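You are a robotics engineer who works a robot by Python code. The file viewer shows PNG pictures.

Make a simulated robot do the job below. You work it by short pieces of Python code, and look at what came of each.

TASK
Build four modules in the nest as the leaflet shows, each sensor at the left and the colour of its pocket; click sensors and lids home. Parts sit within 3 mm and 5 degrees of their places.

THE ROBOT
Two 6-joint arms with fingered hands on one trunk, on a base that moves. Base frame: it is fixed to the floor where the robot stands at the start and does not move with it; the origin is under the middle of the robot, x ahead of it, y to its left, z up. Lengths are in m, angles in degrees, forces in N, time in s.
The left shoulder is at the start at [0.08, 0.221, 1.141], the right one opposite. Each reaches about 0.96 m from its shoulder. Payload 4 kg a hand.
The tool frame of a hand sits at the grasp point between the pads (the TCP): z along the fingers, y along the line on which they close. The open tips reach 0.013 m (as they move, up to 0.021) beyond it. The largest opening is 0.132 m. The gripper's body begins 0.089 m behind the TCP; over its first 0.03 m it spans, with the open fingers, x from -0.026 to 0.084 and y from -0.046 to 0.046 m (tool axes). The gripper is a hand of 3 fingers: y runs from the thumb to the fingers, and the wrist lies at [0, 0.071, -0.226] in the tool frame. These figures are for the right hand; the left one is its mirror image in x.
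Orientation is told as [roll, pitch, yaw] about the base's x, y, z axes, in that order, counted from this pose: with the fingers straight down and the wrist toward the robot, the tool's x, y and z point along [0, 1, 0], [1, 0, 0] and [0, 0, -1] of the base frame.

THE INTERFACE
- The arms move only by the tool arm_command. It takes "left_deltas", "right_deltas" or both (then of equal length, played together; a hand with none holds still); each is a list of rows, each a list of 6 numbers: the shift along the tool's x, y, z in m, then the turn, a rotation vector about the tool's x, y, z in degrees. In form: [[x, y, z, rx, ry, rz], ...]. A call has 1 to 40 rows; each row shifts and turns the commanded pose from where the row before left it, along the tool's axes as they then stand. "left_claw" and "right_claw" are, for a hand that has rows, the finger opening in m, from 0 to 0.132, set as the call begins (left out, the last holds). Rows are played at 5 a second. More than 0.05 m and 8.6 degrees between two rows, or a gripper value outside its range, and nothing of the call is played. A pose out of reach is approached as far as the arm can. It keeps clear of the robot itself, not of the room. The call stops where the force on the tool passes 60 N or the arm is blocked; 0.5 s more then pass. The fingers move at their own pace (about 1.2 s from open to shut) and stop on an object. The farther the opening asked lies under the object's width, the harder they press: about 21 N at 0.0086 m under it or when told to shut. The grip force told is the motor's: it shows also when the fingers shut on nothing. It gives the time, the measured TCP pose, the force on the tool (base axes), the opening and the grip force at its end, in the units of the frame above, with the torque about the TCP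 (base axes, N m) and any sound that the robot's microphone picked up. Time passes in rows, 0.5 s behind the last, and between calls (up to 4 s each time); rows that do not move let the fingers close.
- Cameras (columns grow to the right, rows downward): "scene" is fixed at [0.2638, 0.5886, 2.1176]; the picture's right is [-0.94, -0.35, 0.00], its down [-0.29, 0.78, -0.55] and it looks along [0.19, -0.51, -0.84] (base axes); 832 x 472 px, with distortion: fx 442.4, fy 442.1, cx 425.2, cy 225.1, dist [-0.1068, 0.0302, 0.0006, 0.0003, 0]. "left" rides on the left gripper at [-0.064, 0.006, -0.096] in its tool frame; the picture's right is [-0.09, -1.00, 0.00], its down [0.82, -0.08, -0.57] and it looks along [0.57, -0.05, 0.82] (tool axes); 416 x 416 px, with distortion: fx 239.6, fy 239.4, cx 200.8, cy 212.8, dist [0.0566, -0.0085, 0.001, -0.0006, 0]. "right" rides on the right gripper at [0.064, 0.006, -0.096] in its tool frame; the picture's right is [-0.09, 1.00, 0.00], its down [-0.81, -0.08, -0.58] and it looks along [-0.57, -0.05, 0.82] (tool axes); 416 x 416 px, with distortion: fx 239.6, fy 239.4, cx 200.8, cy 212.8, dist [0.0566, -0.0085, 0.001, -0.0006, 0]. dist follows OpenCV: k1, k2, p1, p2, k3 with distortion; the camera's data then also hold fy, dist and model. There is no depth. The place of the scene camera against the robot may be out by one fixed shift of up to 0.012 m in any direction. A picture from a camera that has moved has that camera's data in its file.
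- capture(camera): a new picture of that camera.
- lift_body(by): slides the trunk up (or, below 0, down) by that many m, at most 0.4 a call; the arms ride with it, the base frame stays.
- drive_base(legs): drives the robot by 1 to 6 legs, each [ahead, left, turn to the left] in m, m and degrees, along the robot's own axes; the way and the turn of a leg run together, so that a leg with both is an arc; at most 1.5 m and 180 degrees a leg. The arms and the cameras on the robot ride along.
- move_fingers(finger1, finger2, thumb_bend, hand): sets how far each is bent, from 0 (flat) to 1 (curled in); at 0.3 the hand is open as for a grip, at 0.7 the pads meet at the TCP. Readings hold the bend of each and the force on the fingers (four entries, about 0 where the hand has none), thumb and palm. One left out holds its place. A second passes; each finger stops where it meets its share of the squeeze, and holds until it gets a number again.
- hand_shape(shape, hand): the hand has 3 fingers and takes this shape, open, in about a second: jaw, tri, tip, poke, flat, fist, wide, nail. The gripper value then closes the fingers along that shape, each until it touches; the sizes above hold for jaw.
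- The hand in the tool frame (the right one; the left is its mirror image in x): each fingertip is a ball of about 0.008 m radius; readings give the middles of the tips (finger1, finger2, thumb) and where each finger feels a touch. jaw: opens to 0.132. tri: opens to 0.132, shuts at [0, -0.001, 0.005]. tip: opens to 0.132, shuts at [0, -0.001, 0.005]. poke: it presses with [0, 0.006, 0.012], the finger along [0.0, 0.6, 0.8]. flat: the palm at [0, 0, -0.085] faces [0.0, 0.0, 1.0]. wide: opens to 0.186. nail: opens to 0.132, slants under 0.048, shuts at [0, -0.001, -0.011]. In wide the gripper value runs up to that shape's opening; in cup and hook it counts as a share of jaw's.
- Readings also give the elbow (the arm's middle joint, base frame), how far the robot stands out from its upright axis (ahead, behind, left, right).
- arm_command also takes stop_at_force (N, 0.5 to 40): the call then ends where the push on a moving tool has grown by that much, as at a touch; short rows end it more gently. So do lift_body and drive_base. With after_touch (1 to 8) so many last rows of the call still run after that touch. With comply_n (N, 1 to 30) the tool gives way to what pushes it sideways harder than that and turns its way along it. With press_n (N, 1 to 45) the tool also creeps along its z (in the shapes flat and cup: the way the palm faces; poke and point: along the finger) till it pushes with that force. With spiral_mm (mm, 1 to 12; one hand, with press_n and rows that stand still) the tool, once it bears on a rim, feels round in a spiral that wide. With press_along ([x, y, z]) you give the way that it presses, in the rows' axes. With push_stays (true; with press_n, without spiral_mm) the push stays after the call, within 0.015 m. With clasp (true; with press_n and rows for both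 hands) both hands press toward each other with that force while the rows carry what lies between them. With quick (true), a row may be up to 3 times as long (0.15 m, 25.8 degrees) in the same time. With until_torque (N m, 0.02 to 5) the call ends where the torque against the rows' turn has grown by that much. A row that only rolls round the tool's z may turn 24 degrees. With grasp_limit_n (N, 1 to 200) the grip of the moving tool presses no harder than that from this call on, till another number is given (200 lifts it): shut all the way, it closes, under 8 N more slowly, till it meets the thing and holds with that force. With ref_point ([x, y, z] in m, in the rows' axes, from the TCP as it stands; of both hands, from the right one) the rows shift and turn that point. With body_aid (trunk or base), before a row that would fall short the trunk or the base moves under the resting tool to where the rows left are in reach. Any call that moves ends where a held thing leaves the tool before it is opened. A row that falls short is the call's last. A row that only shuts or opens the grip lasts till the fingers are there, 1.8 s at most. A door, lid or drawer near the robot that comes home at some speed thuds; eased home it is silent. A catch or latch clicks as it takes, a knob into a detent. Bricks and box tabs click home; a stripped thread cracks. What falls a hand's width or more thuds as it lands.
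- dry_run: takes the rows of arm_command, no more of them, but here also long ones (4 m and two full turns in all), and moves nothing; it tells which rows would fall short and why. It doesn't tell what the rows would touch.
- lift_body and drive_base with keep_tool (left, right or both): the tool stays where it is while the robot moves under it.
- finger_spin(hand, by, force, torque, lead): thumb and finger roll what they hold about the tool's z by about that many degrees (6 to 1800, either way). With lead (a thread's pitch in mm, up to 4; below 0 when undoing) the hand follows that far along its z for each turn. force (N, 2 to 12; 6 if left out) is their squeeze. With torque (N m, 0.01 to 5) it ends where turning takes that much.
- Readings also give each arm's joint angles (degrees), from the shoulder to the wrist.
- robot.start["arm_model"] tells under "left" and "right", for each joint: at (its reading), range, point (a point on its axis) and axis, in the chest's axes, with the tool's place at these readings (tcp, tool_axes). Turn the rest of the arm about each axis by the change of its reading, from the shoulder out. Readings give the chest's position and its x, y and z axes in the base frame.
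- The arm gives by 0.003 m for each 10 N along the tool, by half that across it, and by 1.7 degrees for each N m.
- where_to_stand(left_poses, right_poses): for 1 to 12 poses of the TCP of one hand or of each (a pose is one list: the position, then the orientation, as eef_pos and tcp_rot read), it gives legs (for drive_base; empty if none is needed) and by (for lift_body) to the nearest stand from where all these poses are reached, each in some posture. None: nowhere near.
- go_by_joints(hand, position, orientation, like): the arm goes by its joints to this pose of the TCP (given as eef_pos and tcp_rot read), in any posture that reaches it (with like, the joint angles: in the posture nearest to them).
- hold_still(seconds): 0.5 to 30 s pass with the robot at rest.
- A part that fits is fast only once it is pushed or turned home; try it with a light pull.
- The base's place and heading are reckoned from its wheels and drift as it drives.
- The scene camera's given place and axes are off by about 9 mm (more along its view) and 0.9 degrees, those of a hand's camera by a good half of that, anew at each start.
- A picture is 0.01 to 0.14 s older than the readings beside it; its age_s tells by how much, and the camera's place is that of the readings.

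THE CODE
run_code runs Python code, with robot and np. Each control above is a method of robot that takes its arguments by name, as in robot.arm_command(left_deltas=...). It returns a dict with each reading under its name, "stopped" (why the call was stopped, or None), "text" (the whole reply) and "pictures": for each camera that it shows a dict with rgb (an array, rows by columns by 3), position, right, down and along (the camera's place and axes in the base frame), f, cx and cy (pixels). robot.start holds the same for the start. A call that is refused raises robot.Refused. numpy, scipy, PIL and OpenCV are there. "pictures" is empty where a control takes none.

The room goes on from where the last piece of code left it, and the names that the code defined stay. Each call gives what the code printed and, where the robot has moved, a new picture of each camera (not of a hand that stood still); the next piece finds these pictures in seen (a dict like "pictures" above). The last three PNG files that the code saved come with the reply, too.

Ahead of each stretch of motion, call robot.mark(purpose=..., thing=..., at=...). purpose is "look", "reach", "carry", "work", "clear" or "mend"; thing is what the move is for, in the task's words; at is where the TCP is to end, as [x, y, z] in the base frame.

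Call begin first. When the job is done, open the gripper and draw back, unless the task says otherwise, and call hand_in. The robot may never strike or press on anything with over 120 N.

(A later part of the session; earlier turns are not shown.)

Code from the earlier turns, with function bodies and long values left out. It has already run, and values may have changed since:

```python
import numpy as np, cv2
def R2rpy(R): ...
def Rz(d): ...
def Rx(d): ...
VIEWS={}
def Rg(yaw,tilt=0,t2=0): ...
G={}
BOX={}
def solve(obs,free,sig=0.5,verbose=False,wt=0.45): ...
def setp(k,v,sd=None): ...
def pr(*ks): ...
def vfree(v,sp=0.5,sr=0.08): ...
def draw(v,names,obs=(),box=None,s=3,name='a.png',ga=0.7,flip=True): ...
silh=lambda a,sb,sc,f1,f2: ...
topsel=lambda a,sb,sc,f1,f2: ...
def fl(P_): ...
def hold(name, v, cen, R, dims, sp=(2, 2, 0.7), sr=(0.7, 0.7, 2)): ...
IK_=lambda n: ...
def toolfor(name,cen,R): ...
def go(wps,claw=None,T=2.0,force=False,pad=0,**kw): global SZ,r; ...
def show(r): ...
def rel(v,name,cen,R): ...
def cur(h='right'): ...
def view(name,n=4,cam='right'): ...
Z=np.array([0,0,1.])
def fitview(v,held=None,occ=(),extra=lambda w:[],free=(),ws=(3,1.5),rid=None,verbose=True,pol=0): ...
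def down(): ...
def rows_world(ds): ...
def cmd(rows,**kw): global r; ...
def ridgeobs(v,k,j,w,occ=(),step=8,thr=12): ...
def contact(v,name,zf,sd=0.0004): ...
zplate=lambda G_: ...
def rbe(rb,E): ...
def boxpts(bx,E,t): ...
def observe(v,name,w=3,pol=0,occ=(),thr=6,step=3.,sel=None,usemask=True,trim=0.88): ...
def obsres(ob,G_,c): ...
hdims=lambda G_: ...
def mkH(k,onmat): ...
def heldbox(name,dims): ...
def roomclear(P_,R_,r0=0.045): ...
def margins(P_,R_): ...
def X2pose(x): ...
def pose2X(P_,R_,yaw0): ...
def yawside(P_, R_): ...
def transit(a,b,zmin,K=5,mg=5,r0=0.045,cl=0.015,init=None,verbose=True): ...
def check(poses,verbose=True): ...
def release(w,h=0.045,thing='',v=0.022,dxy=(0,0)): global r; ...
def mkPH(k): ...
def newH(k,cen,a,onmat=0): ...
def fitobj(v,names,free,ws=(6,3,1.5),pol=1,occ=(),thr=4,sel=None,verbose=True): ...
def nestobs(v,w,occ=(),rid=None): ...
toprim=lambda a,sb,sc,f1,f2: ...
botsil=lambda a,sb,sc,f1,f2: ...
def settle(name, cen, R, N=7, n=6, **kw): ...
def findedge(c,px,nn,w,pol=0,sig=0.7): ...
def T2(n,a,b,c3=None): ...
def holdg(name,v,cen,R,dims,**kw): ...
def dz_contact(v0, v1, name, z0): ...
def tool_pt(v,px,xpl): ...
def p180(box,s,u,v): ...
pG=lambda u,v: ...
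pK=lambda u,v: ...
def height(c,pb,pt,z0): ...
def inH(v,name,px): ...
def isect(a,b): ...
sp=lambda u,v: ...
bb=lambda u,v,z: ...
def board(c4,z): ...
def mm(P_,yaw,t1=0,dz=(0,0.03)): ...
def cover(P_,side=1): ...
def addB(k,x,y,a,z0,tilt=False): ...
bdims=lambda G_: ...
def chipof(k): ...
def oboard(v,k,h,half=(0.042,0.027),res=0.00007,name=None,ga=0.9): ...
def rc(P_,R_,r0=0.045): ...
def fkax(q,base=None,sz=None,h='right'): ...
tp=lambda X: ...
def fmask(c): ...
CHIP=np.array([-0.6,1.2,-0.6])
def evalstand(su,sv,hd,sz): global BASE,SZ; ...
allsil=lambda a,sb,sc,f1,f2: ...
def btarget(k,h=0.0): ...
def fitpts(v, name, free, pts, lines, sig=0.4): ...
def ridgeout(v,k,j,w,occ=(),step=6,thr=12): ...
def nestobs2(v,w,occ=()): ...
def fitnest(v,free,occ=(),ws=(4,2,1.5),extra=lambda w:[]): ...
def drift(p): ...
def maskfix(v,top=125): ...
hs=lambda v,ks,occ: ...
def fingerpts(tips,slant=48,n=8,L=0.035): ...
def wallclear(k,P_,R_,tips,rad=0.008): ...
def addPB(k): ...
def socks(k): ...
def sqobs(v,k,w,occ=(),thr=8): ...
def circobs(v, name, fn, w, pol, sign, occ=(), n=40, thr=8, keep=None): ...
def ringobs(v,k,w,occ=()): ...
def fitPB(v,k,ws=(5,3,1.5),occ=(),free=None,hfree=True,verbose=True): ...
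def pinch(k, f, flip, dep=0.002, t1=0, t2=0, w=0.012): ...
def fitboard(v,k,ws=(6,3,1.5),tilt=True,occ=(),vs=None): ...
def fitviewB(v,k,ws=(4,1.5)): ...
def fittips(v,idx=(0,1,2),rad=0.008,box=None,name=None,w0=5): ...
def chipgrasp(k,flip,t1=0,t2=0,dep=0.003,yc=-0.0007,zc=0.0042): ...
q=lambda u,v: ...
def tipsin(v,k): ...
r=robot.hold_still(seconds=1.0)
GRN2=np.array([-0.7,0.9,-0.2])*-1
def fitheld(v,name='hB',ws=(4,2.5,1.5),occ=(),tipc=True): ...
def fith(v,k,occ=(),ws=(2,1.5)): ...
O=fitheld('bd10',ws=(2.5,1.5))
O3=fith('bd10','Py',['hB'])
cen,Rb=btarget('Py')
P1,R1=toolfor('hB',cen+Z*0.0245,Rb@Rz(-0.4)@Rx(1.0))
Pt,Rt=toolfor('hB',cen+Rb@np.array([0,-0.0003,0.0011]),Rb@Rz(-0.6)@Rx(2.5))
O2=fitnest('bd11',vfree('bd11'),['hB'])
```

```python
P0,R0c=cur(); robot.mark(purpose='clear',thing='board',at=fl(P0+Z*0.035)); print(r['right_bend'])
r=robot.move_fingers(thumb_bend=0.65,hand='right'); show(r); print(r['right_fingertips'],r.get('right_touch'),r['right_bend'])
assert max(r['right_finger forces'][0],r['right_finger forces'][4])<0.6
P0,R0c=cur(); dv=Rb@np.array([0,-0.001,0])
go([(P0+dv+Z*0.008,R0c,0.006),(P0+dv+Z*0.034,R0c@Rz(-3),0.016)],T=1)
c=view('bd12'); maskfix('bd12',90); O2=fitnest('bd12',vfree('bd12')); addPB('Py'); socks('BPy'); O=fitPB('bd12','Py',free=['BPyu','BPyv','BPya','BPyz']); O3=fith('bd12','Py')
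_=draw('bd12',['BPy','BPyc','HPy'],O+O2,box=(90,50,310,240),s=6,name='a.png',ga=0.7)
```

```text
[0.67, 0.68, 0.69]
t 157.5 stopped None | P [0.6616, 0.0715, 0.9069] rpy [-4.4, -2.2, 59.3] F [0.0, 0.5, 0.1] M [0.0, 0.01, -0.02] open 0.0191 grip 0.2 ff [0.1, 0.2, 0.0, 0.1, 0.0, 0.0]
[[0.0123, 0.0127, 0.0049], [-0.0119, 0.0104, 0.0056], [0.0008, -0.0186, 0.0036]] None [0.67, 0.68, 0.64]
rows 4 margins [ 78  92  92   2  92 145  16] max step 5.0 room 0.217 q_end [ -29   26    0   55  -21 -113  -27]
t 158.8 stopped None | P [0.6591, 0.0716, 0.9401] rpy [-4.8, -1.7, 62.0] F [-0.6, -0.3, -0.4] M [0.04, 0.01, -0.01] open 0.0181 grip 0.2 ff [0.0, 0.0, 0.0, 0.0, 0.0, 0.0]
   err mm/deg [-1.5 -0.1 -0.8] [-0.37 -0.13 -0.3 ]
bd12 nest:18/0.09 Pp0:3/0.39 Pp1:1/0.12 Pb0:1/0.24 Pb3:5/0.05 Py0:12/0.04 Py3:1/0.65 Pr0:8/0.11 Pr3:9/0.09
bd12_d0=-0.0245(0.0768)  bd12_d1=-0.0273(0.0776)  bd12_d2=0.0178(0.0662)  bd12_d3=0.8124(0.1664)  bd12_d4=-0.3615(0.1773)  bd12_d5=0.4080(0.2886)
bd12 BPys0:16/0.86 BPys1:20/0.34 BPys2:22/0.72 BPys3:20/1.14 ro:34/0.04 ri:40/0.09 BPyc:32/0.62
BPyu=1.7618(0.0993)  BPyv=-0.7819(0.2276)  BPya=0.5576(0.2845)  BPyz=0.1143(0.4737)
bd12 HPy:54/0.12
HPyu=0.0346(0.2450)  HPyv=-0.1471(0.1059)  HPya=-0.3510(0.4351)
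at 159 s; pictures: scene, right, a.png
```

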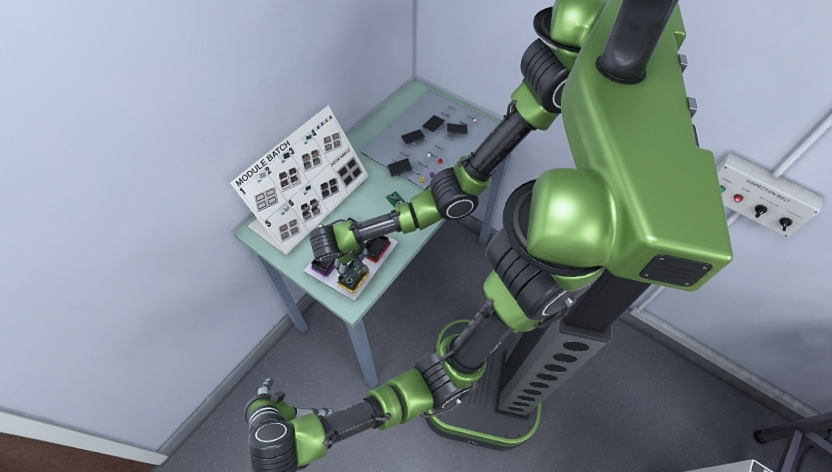

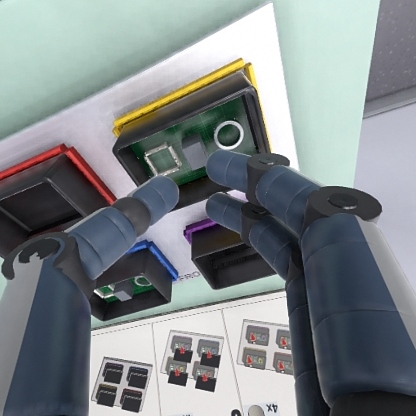

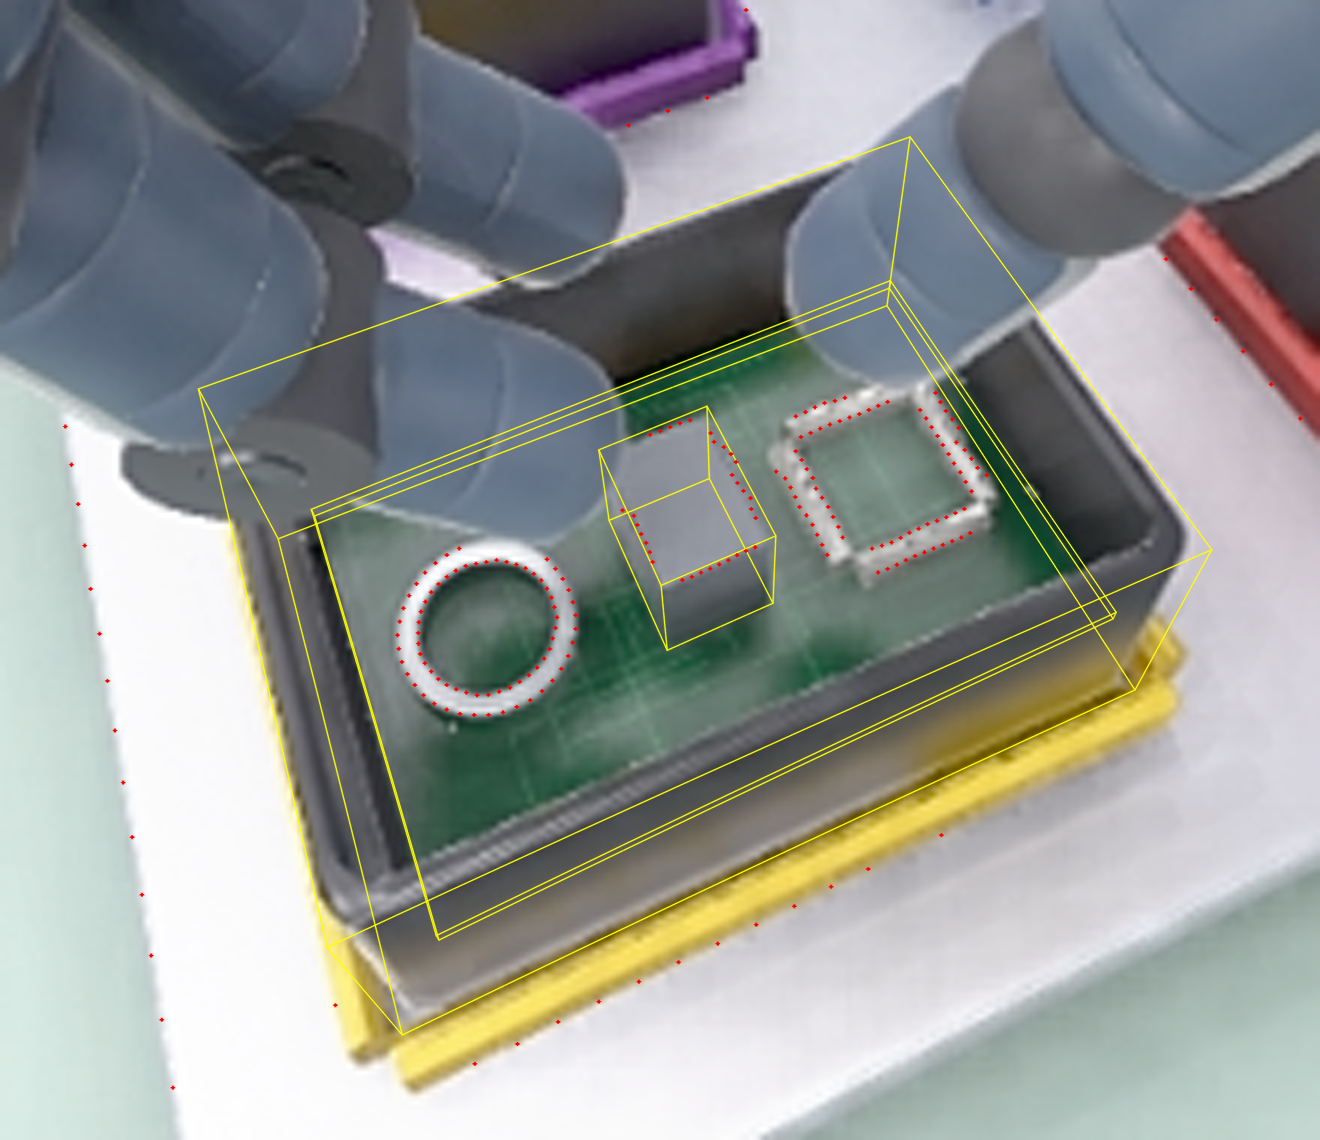

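```python
def chipgrasp(k,flip,t1=0,t2=0,dep=0.003,yc=-0.0007,zc=0.0042,xc=0,dyaw=0):
    cb=BOX[k+'c'](G,None); Rb=cb[1]; R_=Rb@Rg((180 if flip else 0)+dyaw,t1,t2)
    return cb[0]+Rb[:,2]*(cb[2][2]-dep)-R_@np.array([xc,yc,zc]),R_
for dyaw in (0,6,12):
  for t1,t2 in ((0,0),(-3,0),(0,-3),(-3,-3)):
    P_,R_=chipgrasp('BC',True,t1,t2,dyaw=dyaw,xc=-0.0015); print(dyaw,t1,t2,np.round(margins(P_,R_)[0][:6]),np.round(margins(P_+Z*0.03,R_)[0][1]))
```

```text
0 0 0 [73.  5. 50. 69. 31. 34.] 4.0
0 -3 0 [75.  6. 51. 66. 34. 36.] 5.0
0 0 -3 [72.  6. 51. 66. 34. 30.] 5.0
0 -3 -3 [74.  7. 51. 64. 36. 33.] 6.0
6 0 0 [71.  4. 50. 72. 28. 24.] 3.0
6 -3 0 [74.  5. 50. 69. 31. 28.] 4.0
6 0 -3 [70.  6. 50. 69. 31. 21.] 5.0
6 -3 -3 [73.  7. 51. 67. 33. 24.] 6.0
12 0 0 [70.  4. 49. 74. 26. 14.] 3.0
12 -3 0 [73.  5. 50. 72. 28. 18.] 3.0
12 0 -3 [69.  6. 50. 71. 29. 11.] 5.0
12 -3 -3 [72.  6. 51. 69. 31. 15.] 5.0
at 159 s; pictures: none, as the robot has not moved
```

```python
PC,RC=chipgrasp('BC',True,0,-2,dyaw=10,xc=-0.0018,yc=-0.0005); hov=PC+Z*0.026
wps=transit(cur(),(hov,RC),0.94,K=4,mg=3.5,r0=0.03); 
robot.mark(purpose='reach',thing='board (third, by its chip)',at=fl(PC))
go(wps,claw=0.021); print(r['right_fingertips'])
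c=view('bc1'); _=draw('bc1',['BC','BCc'],name='a.png',ga=0.7)
```

```text
[[659, 71, 941, 62, 5, -2], [641, -13, 940, 78, 5, -4], [602, -98, 940, 91, 3, -2], [572, -182, 940, 105, 2, -2], [543, -266, 940, 120, 1, -2], [514, -351, 913, 134, 0, -2]]
rows 13 margins [70  4 41  1 33 14 34] max step 16.0 room 0.230 q_end [  37  -18    0  102  -13  -48 -158]
t 162.7 stopped None | P [0.5171, -0.3498, 0.912] rpy [0.0, -2.1, 134.0] F [-0.6, -0.5, 0.4] M [0.0, 0.01, 0.0] open 0.0195 grip 0.1 ff [0.1, 0.1, 0.0, 0.1, 0.1, 0.0]
   err mm/deg [ 3.2  0.7 -1.5] [ 0.07  0.07 -0.  ]
[[0.0124, 0.0173, 0.0053], [-0.0122, 0.0176, 0.0062], [-0.0008, -0.0188, 0.0043]]
at 163 s; pictures: scene, right, a.png
```

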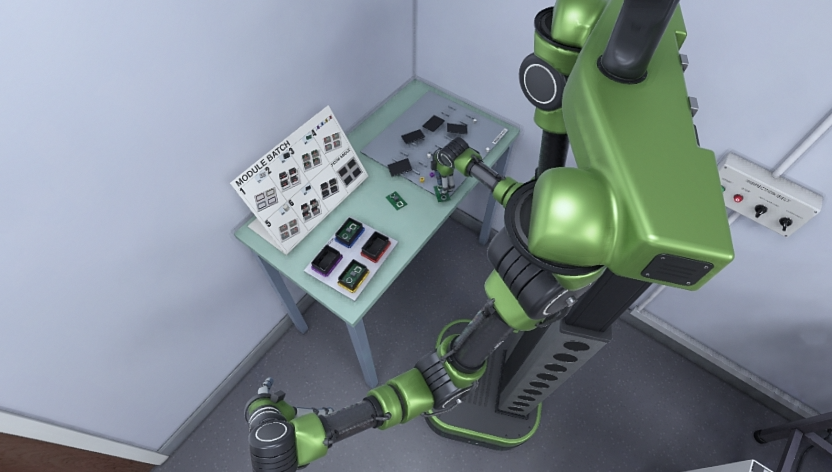

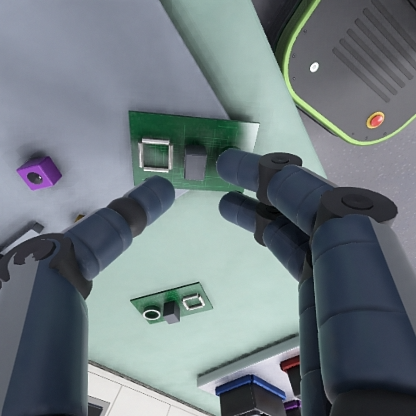

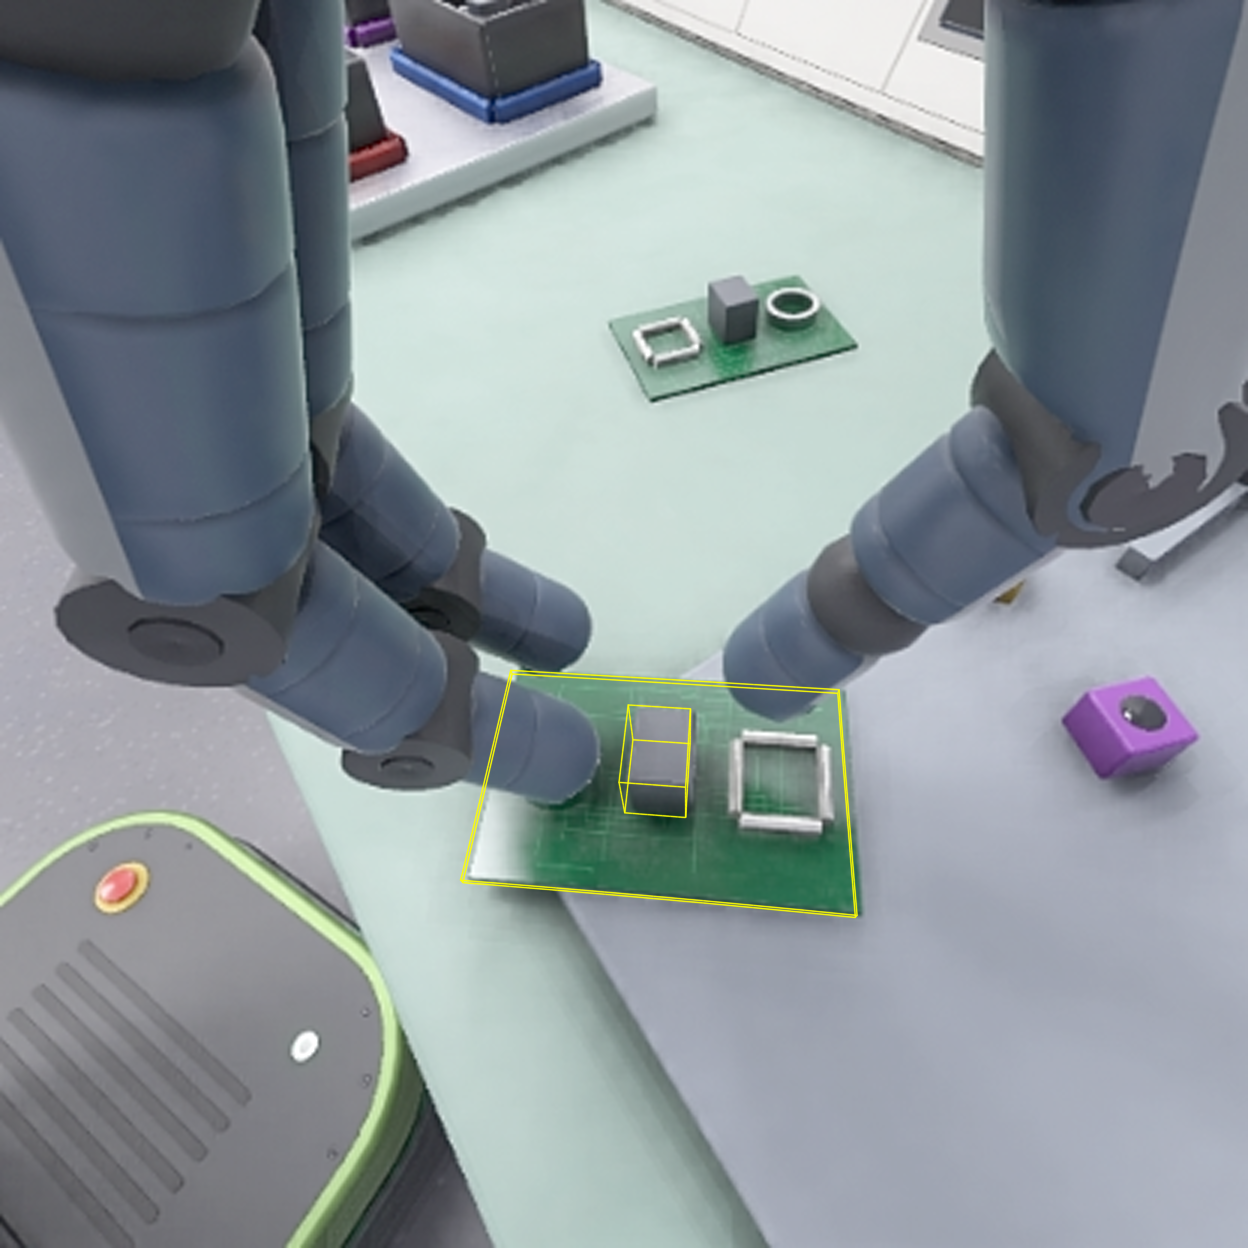

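```python
def fitboard(v,k,ws=(6,3,1.5),tilt=True,occ=(),vs=None):
    fr=[k+n for n in ('xyazrp' if tilt else 'xya')]
    for w in ws:
        O=[]
        for v_ in (vs or [v]):
            O+=[observe(v_,k,w,GRN2,list(occ)+[k+'c'],sel=silh,trim=.9,thr=2.5)]+sqobs(v_,k,min(w,3))+ringobs(v_,k,min(w,3))
            if w<2: O+=[observe(v_,k+'c',w,CHIP,sel=allsil,trim=.7,thr=2,step=2)]
        solve(O,fr,verbose=w==ws[-1])
    pr(*fr); return O
def fitviewB(v,k,ws=(4,1.5)):
    for w in ws:
        O=[observe(v,k,w,GRN2,[k+'c'],sel=silh,trim=.9,thr=2.5)]+sqobs(v,k,min(w,3))+ringobs(v,k,min(w,3)); solve(O,vfree(v),verbose=w==ws[-1])
    pr(*vfree(v)[3:]); return O
O=fitboard('bc1','BC'); G.update(BCz=0.8692,BCr=0,BCp=0); O=fitboard('bc1','BC',ws=(1.5,),tilt=False); O=fitboard('bc1','BA',ws=(4,2,1.5),tilt=False)
PC,RC=chipgrasp('BC',True,0,-2,dyaw=10,xc=-0.0018,yc=-0.0005,dep=0.003,zc=0.0045); P1=PC+Z*0.0032
go([(P1+Z*0.008,RC,0.006),(P1,RC,0.004)],T=1); print(r['right_fingertips'],r.get('right_touch'))
c=view('bc2'); O=fitviewB('bc2','BC'); print('tool err',np.round(RC.T@(cur()[0]-PC)*1e3,2),tipsin('bc2','BCc')); _=draw('bc2',['BC','BCc'],O,box=(100,90,330,250),s=6,name='a.png',ga=0.7)
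```

```text
bc1 BC:78/0.19 BCs0:19/0.22 BCs1:22/0.12 BCs2:26/0.97 BCs3:22/0.47 BCc:50/0.26
BCx=0.5173(0.0002)  BCy=-0.3510(0.0001)  BCa=-56.0742(0.2970)  BCz=0.8685(0.0004)  BCr=-0.2604(0.7689)  BCp=-0.3719(0.6121)
bc1 BC:78/0.30 BCs0:24/0.82 BCs1:22/0.12 BCs2:26/0.96 BCs3:22/0.51 BCc:50/0.25
BCx=0.5171(0.0001)  BCy=-0.3510(0.0001)  BCa=-55.9230(0.2449)
bc1 BA:54/0.70 BAs0:8/0.06 BAs1:8/0.26 BAs2:6/0.12 BAs3:8/0.56 ro:40/0.18 ri:40/0.23 BAc:30/0.31
BAx=0.6596(0.0002)  BAy=-0.2646(0.0002)  BAa=146.7127(0.5593)
rows 6 margins [ 70   5  46  67  29  15 113] max step 1.0 room 0.244 q_end [  37  -17    0   97  -14  -44 -157]
t 164.2 stopped None | P [0.5147, -0.3524, 0.8884] rpy [-0.1, -2.2, 134.1] F [-0.2, -0.2, 0.4] M [0.01, -0.03, 0.03] open 0.0195 grip 0.1 ff [0.0, 0.0, 0.1, 0.1, 0.0, 0.1]
   err mm/deg [-0.4 -1.2 -2.6] [0.21 0.07 0.02]
[[0.0124, 0.0173, 0.0053], [-0.0122, 0.0176, 0.0062], [-0.0008, -0.0188, 0.0043]] None
bc2 BC:76/0.34 BCs1:3/0.18 BCs2:21/0.23 BCs3:16/0.33 ro:3/0.05 ri:5/0.29
bc2_d3=-0.9420(0.1605)  bc2_d4=-0.0412(0.1022)  bc2_d5=0.5189(0.3146)
tool err [ 1.93  1.13 -2.34] [[-15.8, -19.2, -0.8], [-20.4, 5.0, -1.6], [17.5, 0.1, -1.1]]
at 164 s; pictures: scene, right, a.png
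```

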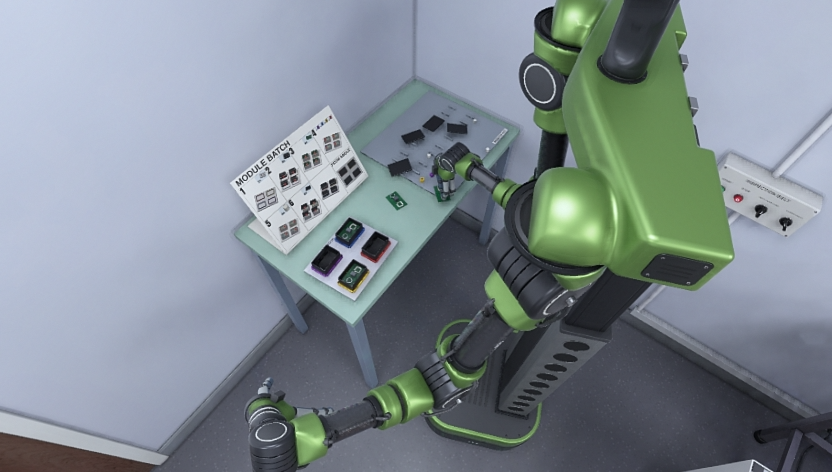

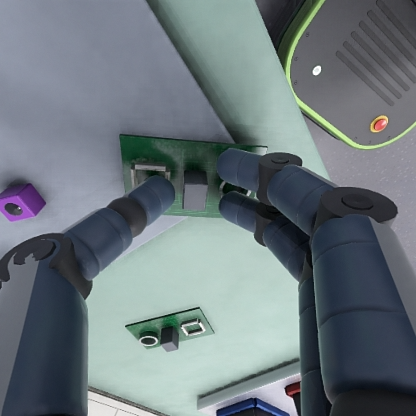

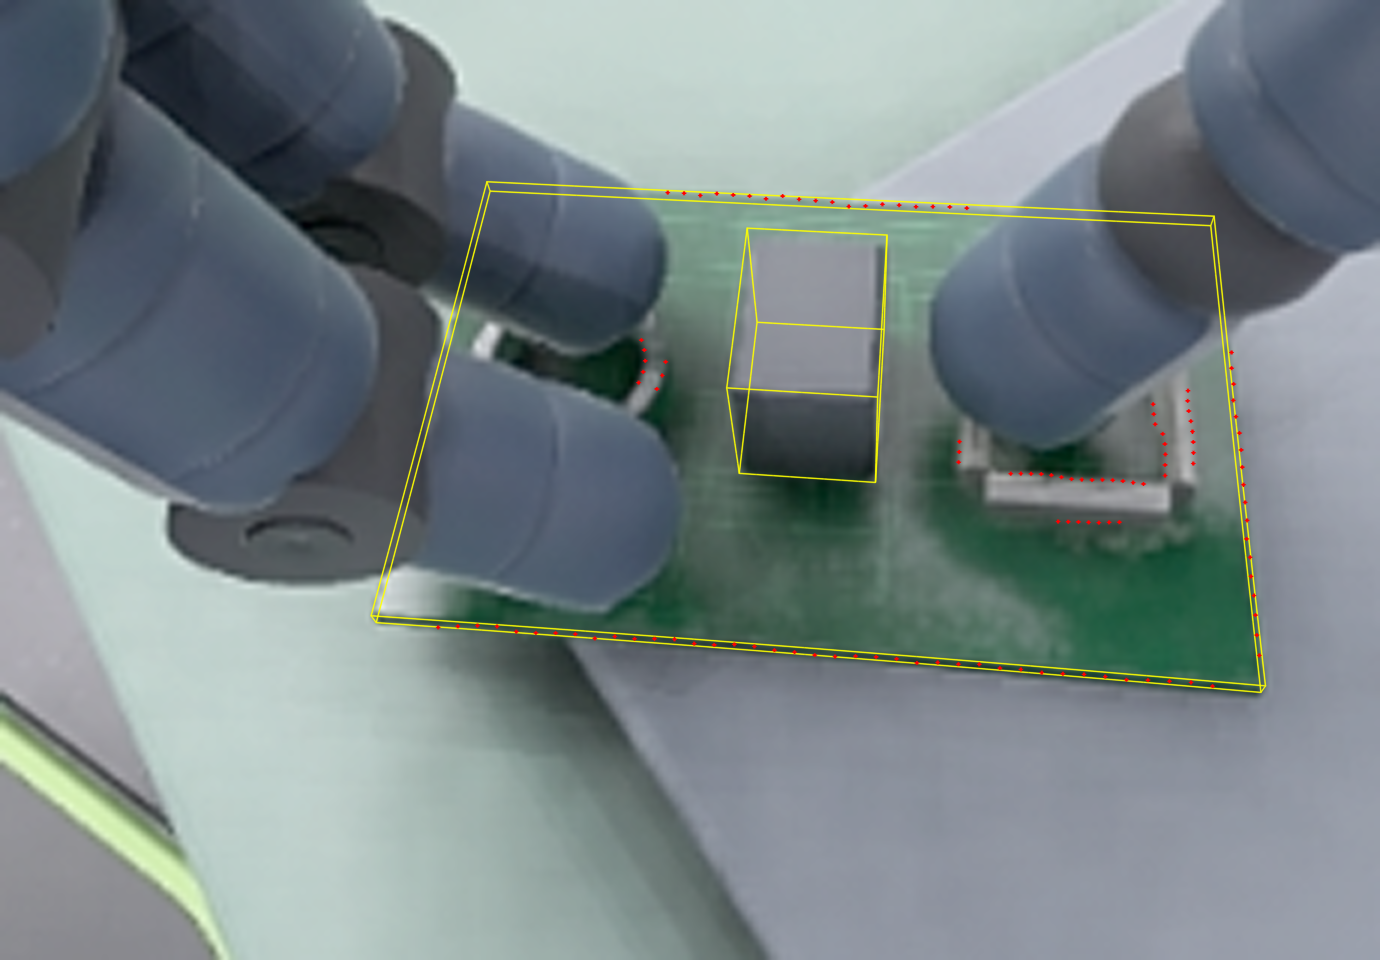

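```python
cmd([[-0.0005,-0.0006,0.0006,0,0,0],[0,0,0.0016,0,0,0]],right_claw=0.0075); print(r['right_fingertips'],r.get('right_touch'))
c=view('bc3'); setp('BCz',0.8692,0.001); O=fitboard('bc3','BC',ws=(6,3,1.5)); print(tipsin('bc3','BCc')); _=draw('bc3',['BC','BCc'],O,box=(100,90,330,250),s=6,name='a.png',ga=0.7)
```

```text
t 165.6 stopped None | P [0.5134, -0.3528, 0.8873] rpy [-0.1, -2.1, 134.1] F [-0.9, 0.2, 3.4] M [-0.03, -0.02, 0.0] open 0.0078 grip 3.7 ff [0.0, 3.6, 0.0, 0.0, 4.9, 0.1]
[[0.0119, 0.0068, 0.0032], [-0.0121, 0.0123, 0.0054], [0.0004, -0.0108, 0.0029]] [None, [-0.0086, 0.0055, 0.0052], [-0.0015, -0.005, 0.0044]]
bc3 BC:11/0.68 BCs2:6/0.37 BCs3:14/0.44
BCx=0.5173(0.0007)  BCy=-0.3494(0.0003)  BCa=-57.7280(1.4632)  BCz=0.8692(0.0010)  BCr=0.2614(3.8988)  BCp=-2.3415(3.0898)
[[-1.7, -19.0, -0.6], [-12.1, 3.4, -2.3], [13.2, -4.1, -1.6]]
at 166 s; pictures: scene, right, a.png
```

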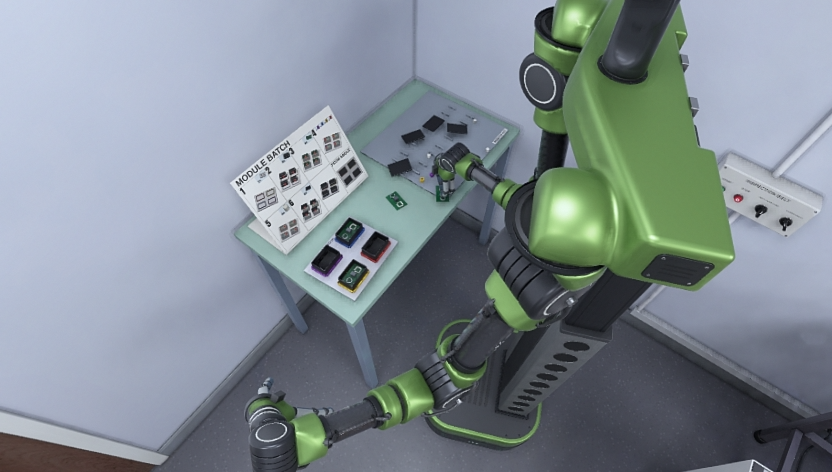

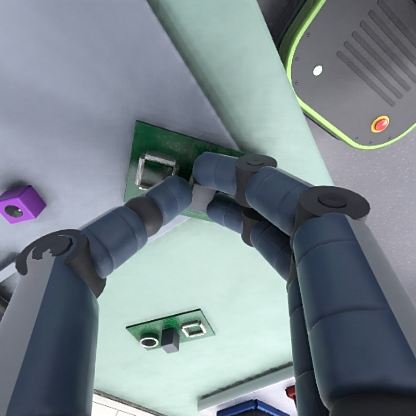

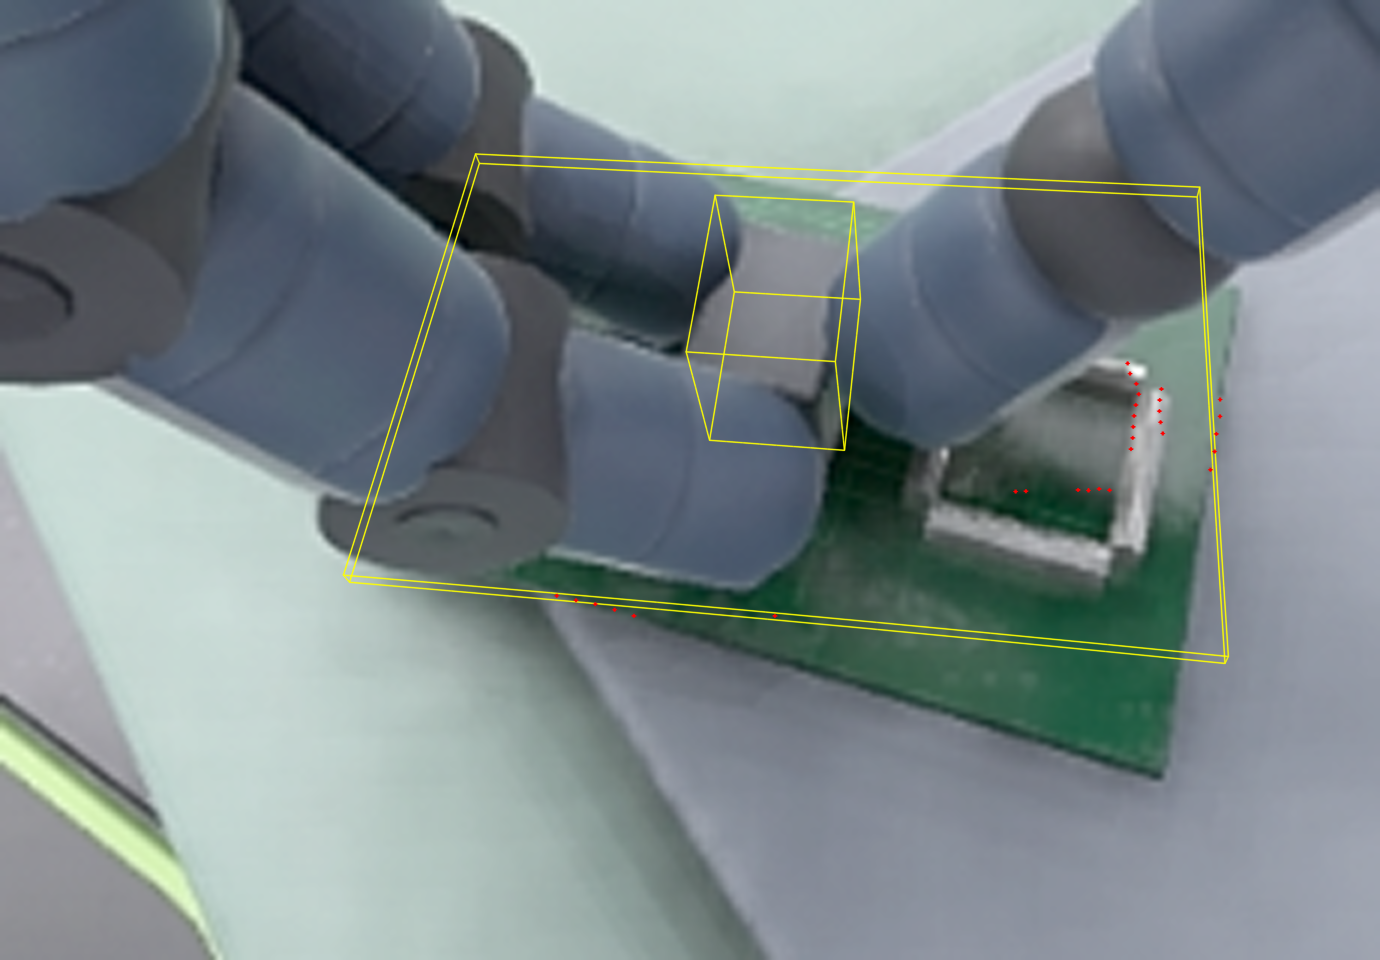

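```python
bx=(100,90,330,250); q=lambda u,v:np.array(p180(bx,6,u,v))
setp('BCa',-69,8); setp('BCr',0,3); setp('BCp',0,3); setp('BCz',0.8692,0.0007)
fitpts('bc3','BC',['BC'+n for n in 'xyazrp'],[('BC',(1,-1,-1),q(1163,778)),('BC',(1,1,1),q(1243,287))],[('BC',(-1,1,1),(1,1,1),q(740,178)),('BC',(-1,1,1),(1,1,1),q(890,210)),('BC',(-1,-1,-1),(1,-1,-1),q(520,580))])
O=fitboard('bc3','BC',ws=(2,1.5)); print(tipsin('bc3','BCc')); _=draw('bc3',['BC','BCc'],O,box=bx,s=6,name='a.png',ga=0.7)
b=BOX['BC'](G,None); hold('hB','bc3',b[0],b[1],bdims,sp=(1.5,1.5,1.0),sr=(4,4,4))
cen,Rb=btarget('Pr')
for roll in (0,-3,-5):
    Pt,Rt=toolfor('hB',cen+Rb@np.array([0,0.0003,0.0004*abs(roll)]),Rb@Rx(roll)); print(roll,np.round(R2rpy(Rt),1),wallclear('Pr',Pt,Rt,r['right_fingertips']).tolist(),np.round(margins(Pt,Rt)[0][[3,6]]),np.round(margins(Pt+Z*0.025,Rt)[0][[3,6]]))
```

```text
res [ 0.   0.1 -0.  -0.1 -0.2 -0.   0.2]
BCx=0.5149(0.0003)  BCy=-0.3509(0.0001)  BCa=-68.8675(0.3079)  BCz=0.8691(0.0007)  BCr=-2.2941(0.8350)  BCp=-1.4146(0.7806)
bc3 BC:66/0.21 BCs0:2/0.46 BCs1:4/0.26 BCs2:24/0.30 BCs3:24/0.21 BCc:7/0.40
BCx=0.5151(0.0003)  BCy=-0.3506(0.0001)  BCa=-68.3660(0.3906)  BCz=0.8682(0.0005)  BCr=-0.4077(0.8964)  BCp=-0.5914(1.0441)
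[[1.1, -17.0, 0.0], [-13.3, 3.1, -1.6], [12.9, 0.4, -0.3]]
0 [ -0.6  -2.5 102.6] [[16.5, 4.9, 5.4], [-2.4, 13.3, 11.7]] [23. 65.] [19. 76.]
-3 [  2.1  -3.6 102.5] [[18.2, 5.8, 6.0], [-0.5, 12.6, 10.6]] [22. 61.] [18. 72.]
-5 [  4.   -4.4 102.4] [[19.3, 6.3, 6.4], [0.6, 12.1, 10.0]] [21. 59.] [17. 70.]
at 166 s; pictures: a.png
```

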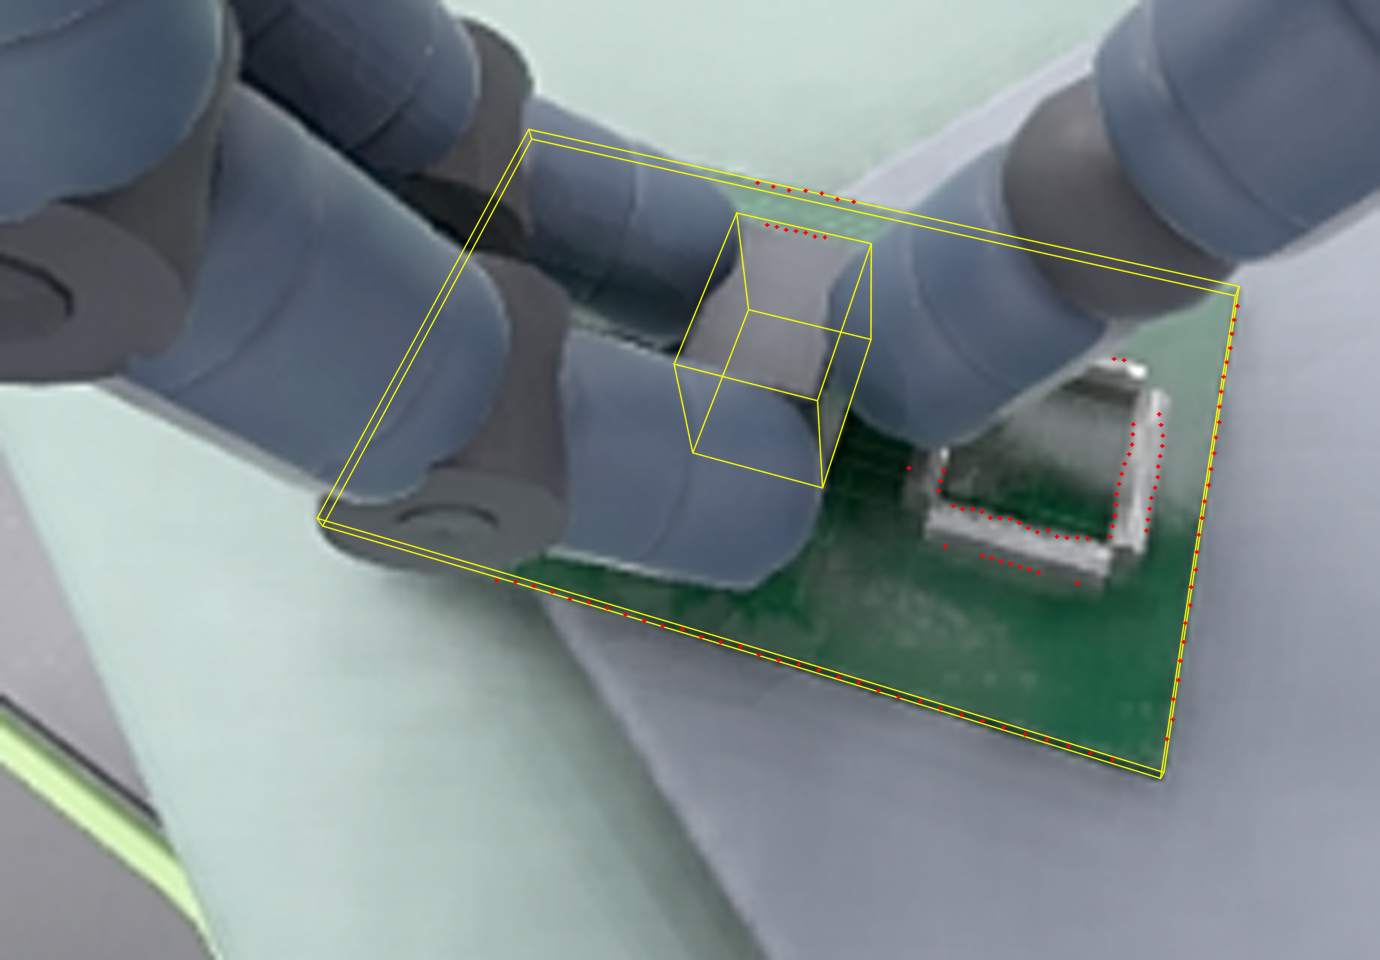

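```python
Pt,Rt=toolfor('hB',cen,Rb@Rx(-1.5)); P0,R0c=cur()
robot.mark(purpose='carry',thing='board to the red housing',at=fl(Pt))
wps=[(P0+Z*0.015,R0c,0.01)]+transit((P0+Z*0.015,R0c),(Pt+Z*0.032,Rt),0.942,K=3,mg=3.5,r0=0.03)
go(wps,T=1.5); print(r['right_fingertips'],r.get('right_touch'))
c=view('bc4'); maskfix('bc4',90); O=fitheld('bc4',ws=(6,3,1.5)); O2=fitnest('bc4',vfree('bc4'),['hB']); O3=fith('bc4','Pr',['hB']); cen,Rb=btarget('Pr'); rel('bc4','hB',cen,Rb)
_=draw('bc4',['hB','hBc','HPr'],O+O2+O3,box=(90,50,310,240),s=6,name='a.png',ga=0.7)
```

```text
[[513, -353, 903, 134, 0, -2], [544, -278, 942, 126, 0, -2], [575, -202, 942, 118, 0, -3], [605, -127, 942, 110, -1, -3], [636, -52, 938, 103, -1, -3]]
rows 11 margins [69  4 41 18 29 14 77] max step 13.2 room 0.222 q_end [-19   6   0  82 -36 -97 -79]
t 168.8 stopped None | P [0.6352, -0.0468, 0.9375] rpy [0.8, -3.2, 102.7] F [0.1, -0.1, -0.1] M [-0.02, -0.05, -0.04] open 0.0074 grip 0.0 ff [0.1, 0.8, 0.0, 0.1, 0.7, 0.0]
   err mm/deg [-1.2  4.7 -0.9] [0.12 0.08 0.14]
[[0.0114, 0.0107, 0.0048], [-0.012, 0.0116, 0.0067], [0.0004, -0.013, 0.004]] [None, [-0.009, 0.0053, 0.0046], [-0.003, -0.0051, 0.005]]
bc4 hB:84/0.16 hBs0:4/0.04 hBs1:4/0.15 hBs2:30/0.17 hBs3:25/0.14 hBc:19/0.31 tip:3/1.27
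inhand d [ 0.72  0.51 -1.39  2.17 -0.69  1.2 ] tips [[-3.7, -17.8, 0.8], [-13.1, 3.6, -1.5], [14.4, 1.0, -0.3]]
bc4 nest:24/0.14 Pp1:5/0.33 Pb0:7/0.23 Pb3:1/0.22 Py0:13/0.04 Py1:3/0.50 Pr0:17/0.08
bc4_d0=-0.0147(0.0774)  bc4_d1=-0.0032(0.0765)  bc4_d2=-0.0101(0.0621)  bc4_d3=-0.3685(0.1524)  bc4_d4=-0.2980(0.1893)  bc4_d5=-0.1033(0.3304)
bc4 HPr:37/0.21
HPru=-0.6717(0.3432)  HPrv=0.1780(0.1075)  HPra=0.0752(0.4184)
held - target [mm, target axes] [-3.25 -0.96 29.57] rot [ 0.67 -0.56  1.22]
at 169 s; pictures: scene, right, a.png
```

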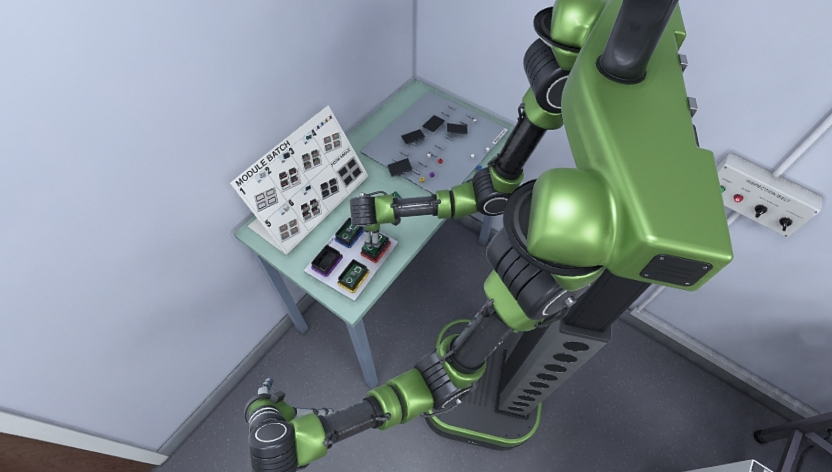

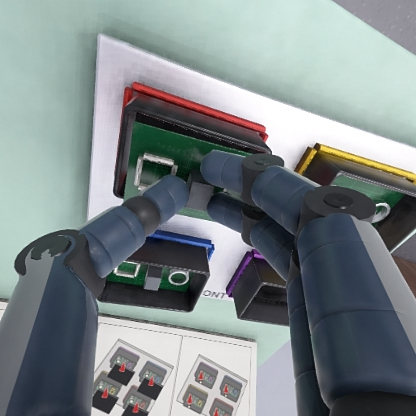

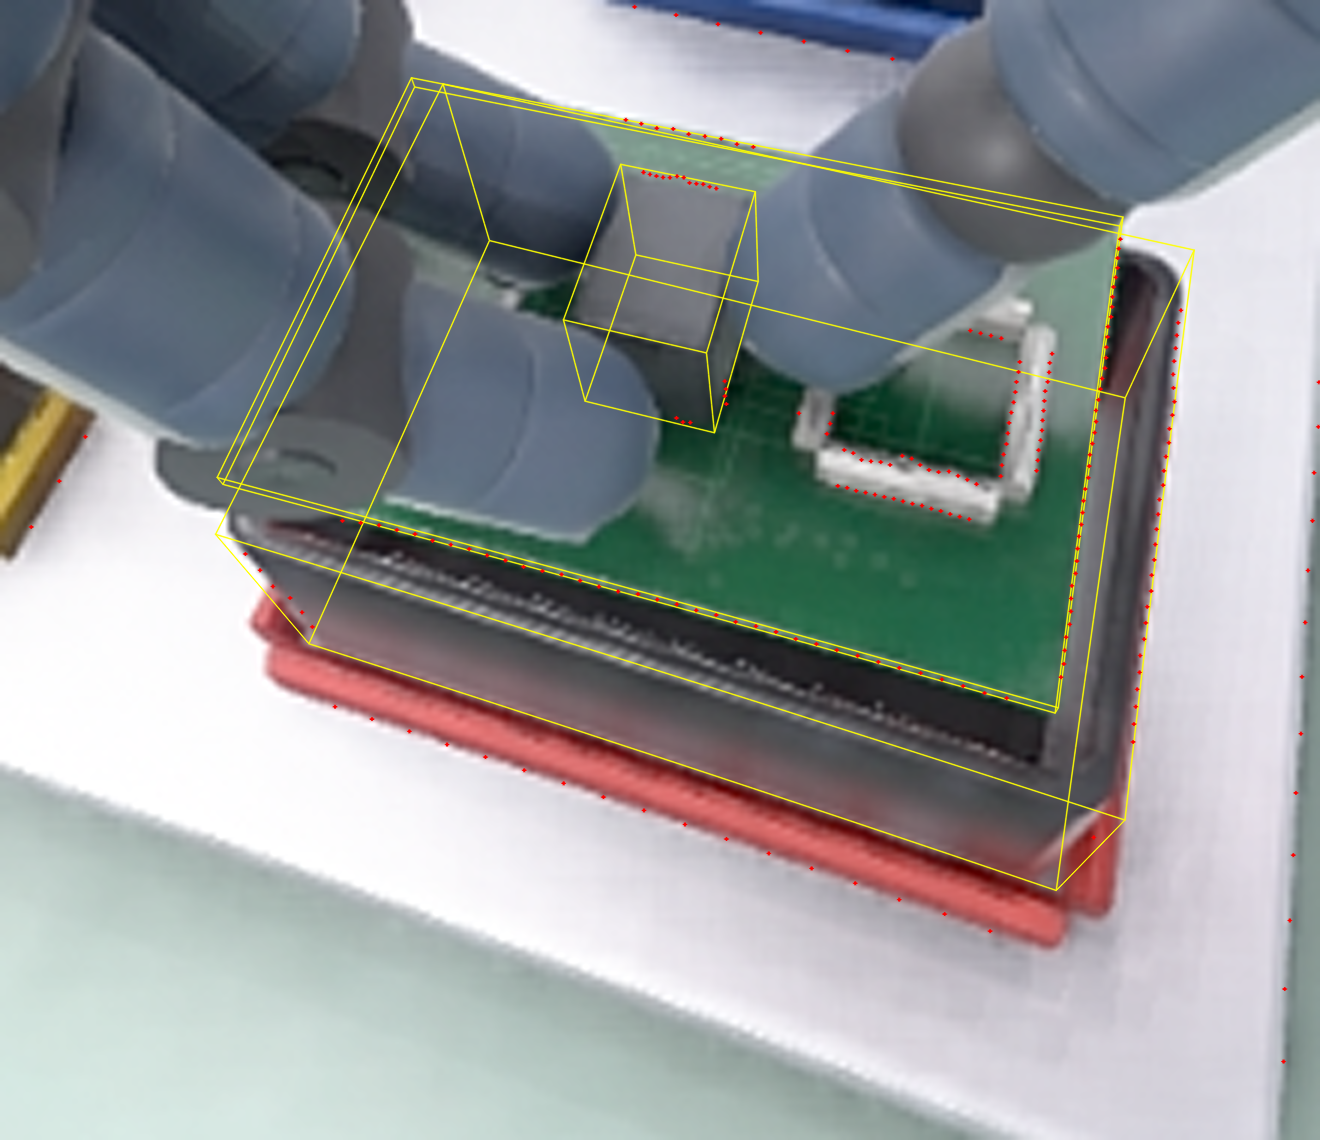

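```python
Pt,Rt=toolfor('hB',cen,Rb@Rx(-1.0))
go([(Pt+Z*0.0265,Rt,0.002,1.5)],T=1,claw=0.0); print(r['right_fingertips'],r.get('right_touch'))
c=view('bc5'); maskfix('bc5',90); O=fitheld('bc5',ws=(4,2.5,1.5)); O2=fitnest('bc5',vfree('bc5'),['hB']); O3=fith('bc5','Pr',['hB']); cen,Rb=btarget('Pr'); rel('bc5','hB',cen,Rb)
_=draw('bc5',['hB','hBc','HPr'],O+O2+O3,box=(90,50,310,240),s=6,name='a.png',ga=0.7)
for roll in (0,-3,-5):
    Pt,Rt=toolfor('hB',cen+Rb@np.array([0,0.0003,0.0004*abs(roll)]),Rb@Rx(roll)); print(roll,np.round(R2rpy(Rt),1),wallclear('Pr',Pt,Rt,r['right_fingertips']).tolist())
```

```text
rows 4 margins [88 73 66 17 82 93 73] max step 0.5 room 0.219 q_end [-18   7   0  80 -34 -98 -79]
t 170.2 stopped None | P [0.6374, -0.054, 0.9334] rpy [2.0, -4.0, 101.7] F [0.1, -0.5, 0.0] M [0.03, -0.03, -0.01] open 0.0049 grip 15.3 ff [6.7, 14.6, 0.0, 0.1, 11.5, 0.0]
   err mm/deg [ 0.3 -2.7 -0.9] [-0.28 -0.11  0.28]
[[0.0132, 0.0008, 0.0013], [-0.012, 0.0116, 0.0067], [-0.0007, -0.0073, 0.0018]] [[0.0055, 0.0008, 0.003], [-0.0088, 0.0091, 0.0054], [-0.0022, -0.0033, 0.0027]]
bc5 hB:85/0.15 hBs0:17/0.18 hBs1:3/0.38 hBs2:26/0.18 hBs3:28/0.21 hBc:5/0.50 tip:3/3.04
inhand d [ 0.35  0.34 -0.26  3.93 -8.66 -8.44] tips [[11.8, -13.7, 1.7], [-11.2, 2.0, -0.9], [11.4, 2.2, -0.2]]
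bc5 nest:22/0.15 Pp1:5/0.27 Pb0:4/0.22 Pb3:1/0.20 Py0:12/0.09 Py1:5/0.27 Pr0:17/0.20 Pr1:1/0.99
bc5_d0=-0.0068(0.0775)  bc5_d1=0.0181(0.0754)  bc5_d2=-0.0129(0.0631)  bc5_d3=-0.9178(0.1528)  bc5_d4=-0.0388(0.1775)  bc5_d5=-0.3780(0.3009)
bc5 HPr:34/0.11
HPru=-0.6667(0.3348)  HPrv=-0.8089(0.1231)  HPra=-0.1339(0.4659)
held - target [mm, target axes] [ 1.4  -0.04 26.54] rot [ 0.83 -8.49 -9.07]
0 [ -1.  -12.  111.1] [[19.5, 11.1, 3.0], [1.3, 14.5, 5.2]]
-3 [  1.6 -13.5 110.5] [[19.5, 11.8, 3.3], [3.1, 13.7, 4.3]]
-5 [  3.4 -14.5 110.1] [[19.5, 12.2, 3.5], [4.3, 13.1, 3.8]]
at 170 s; pictures: scene, right, a.png
```

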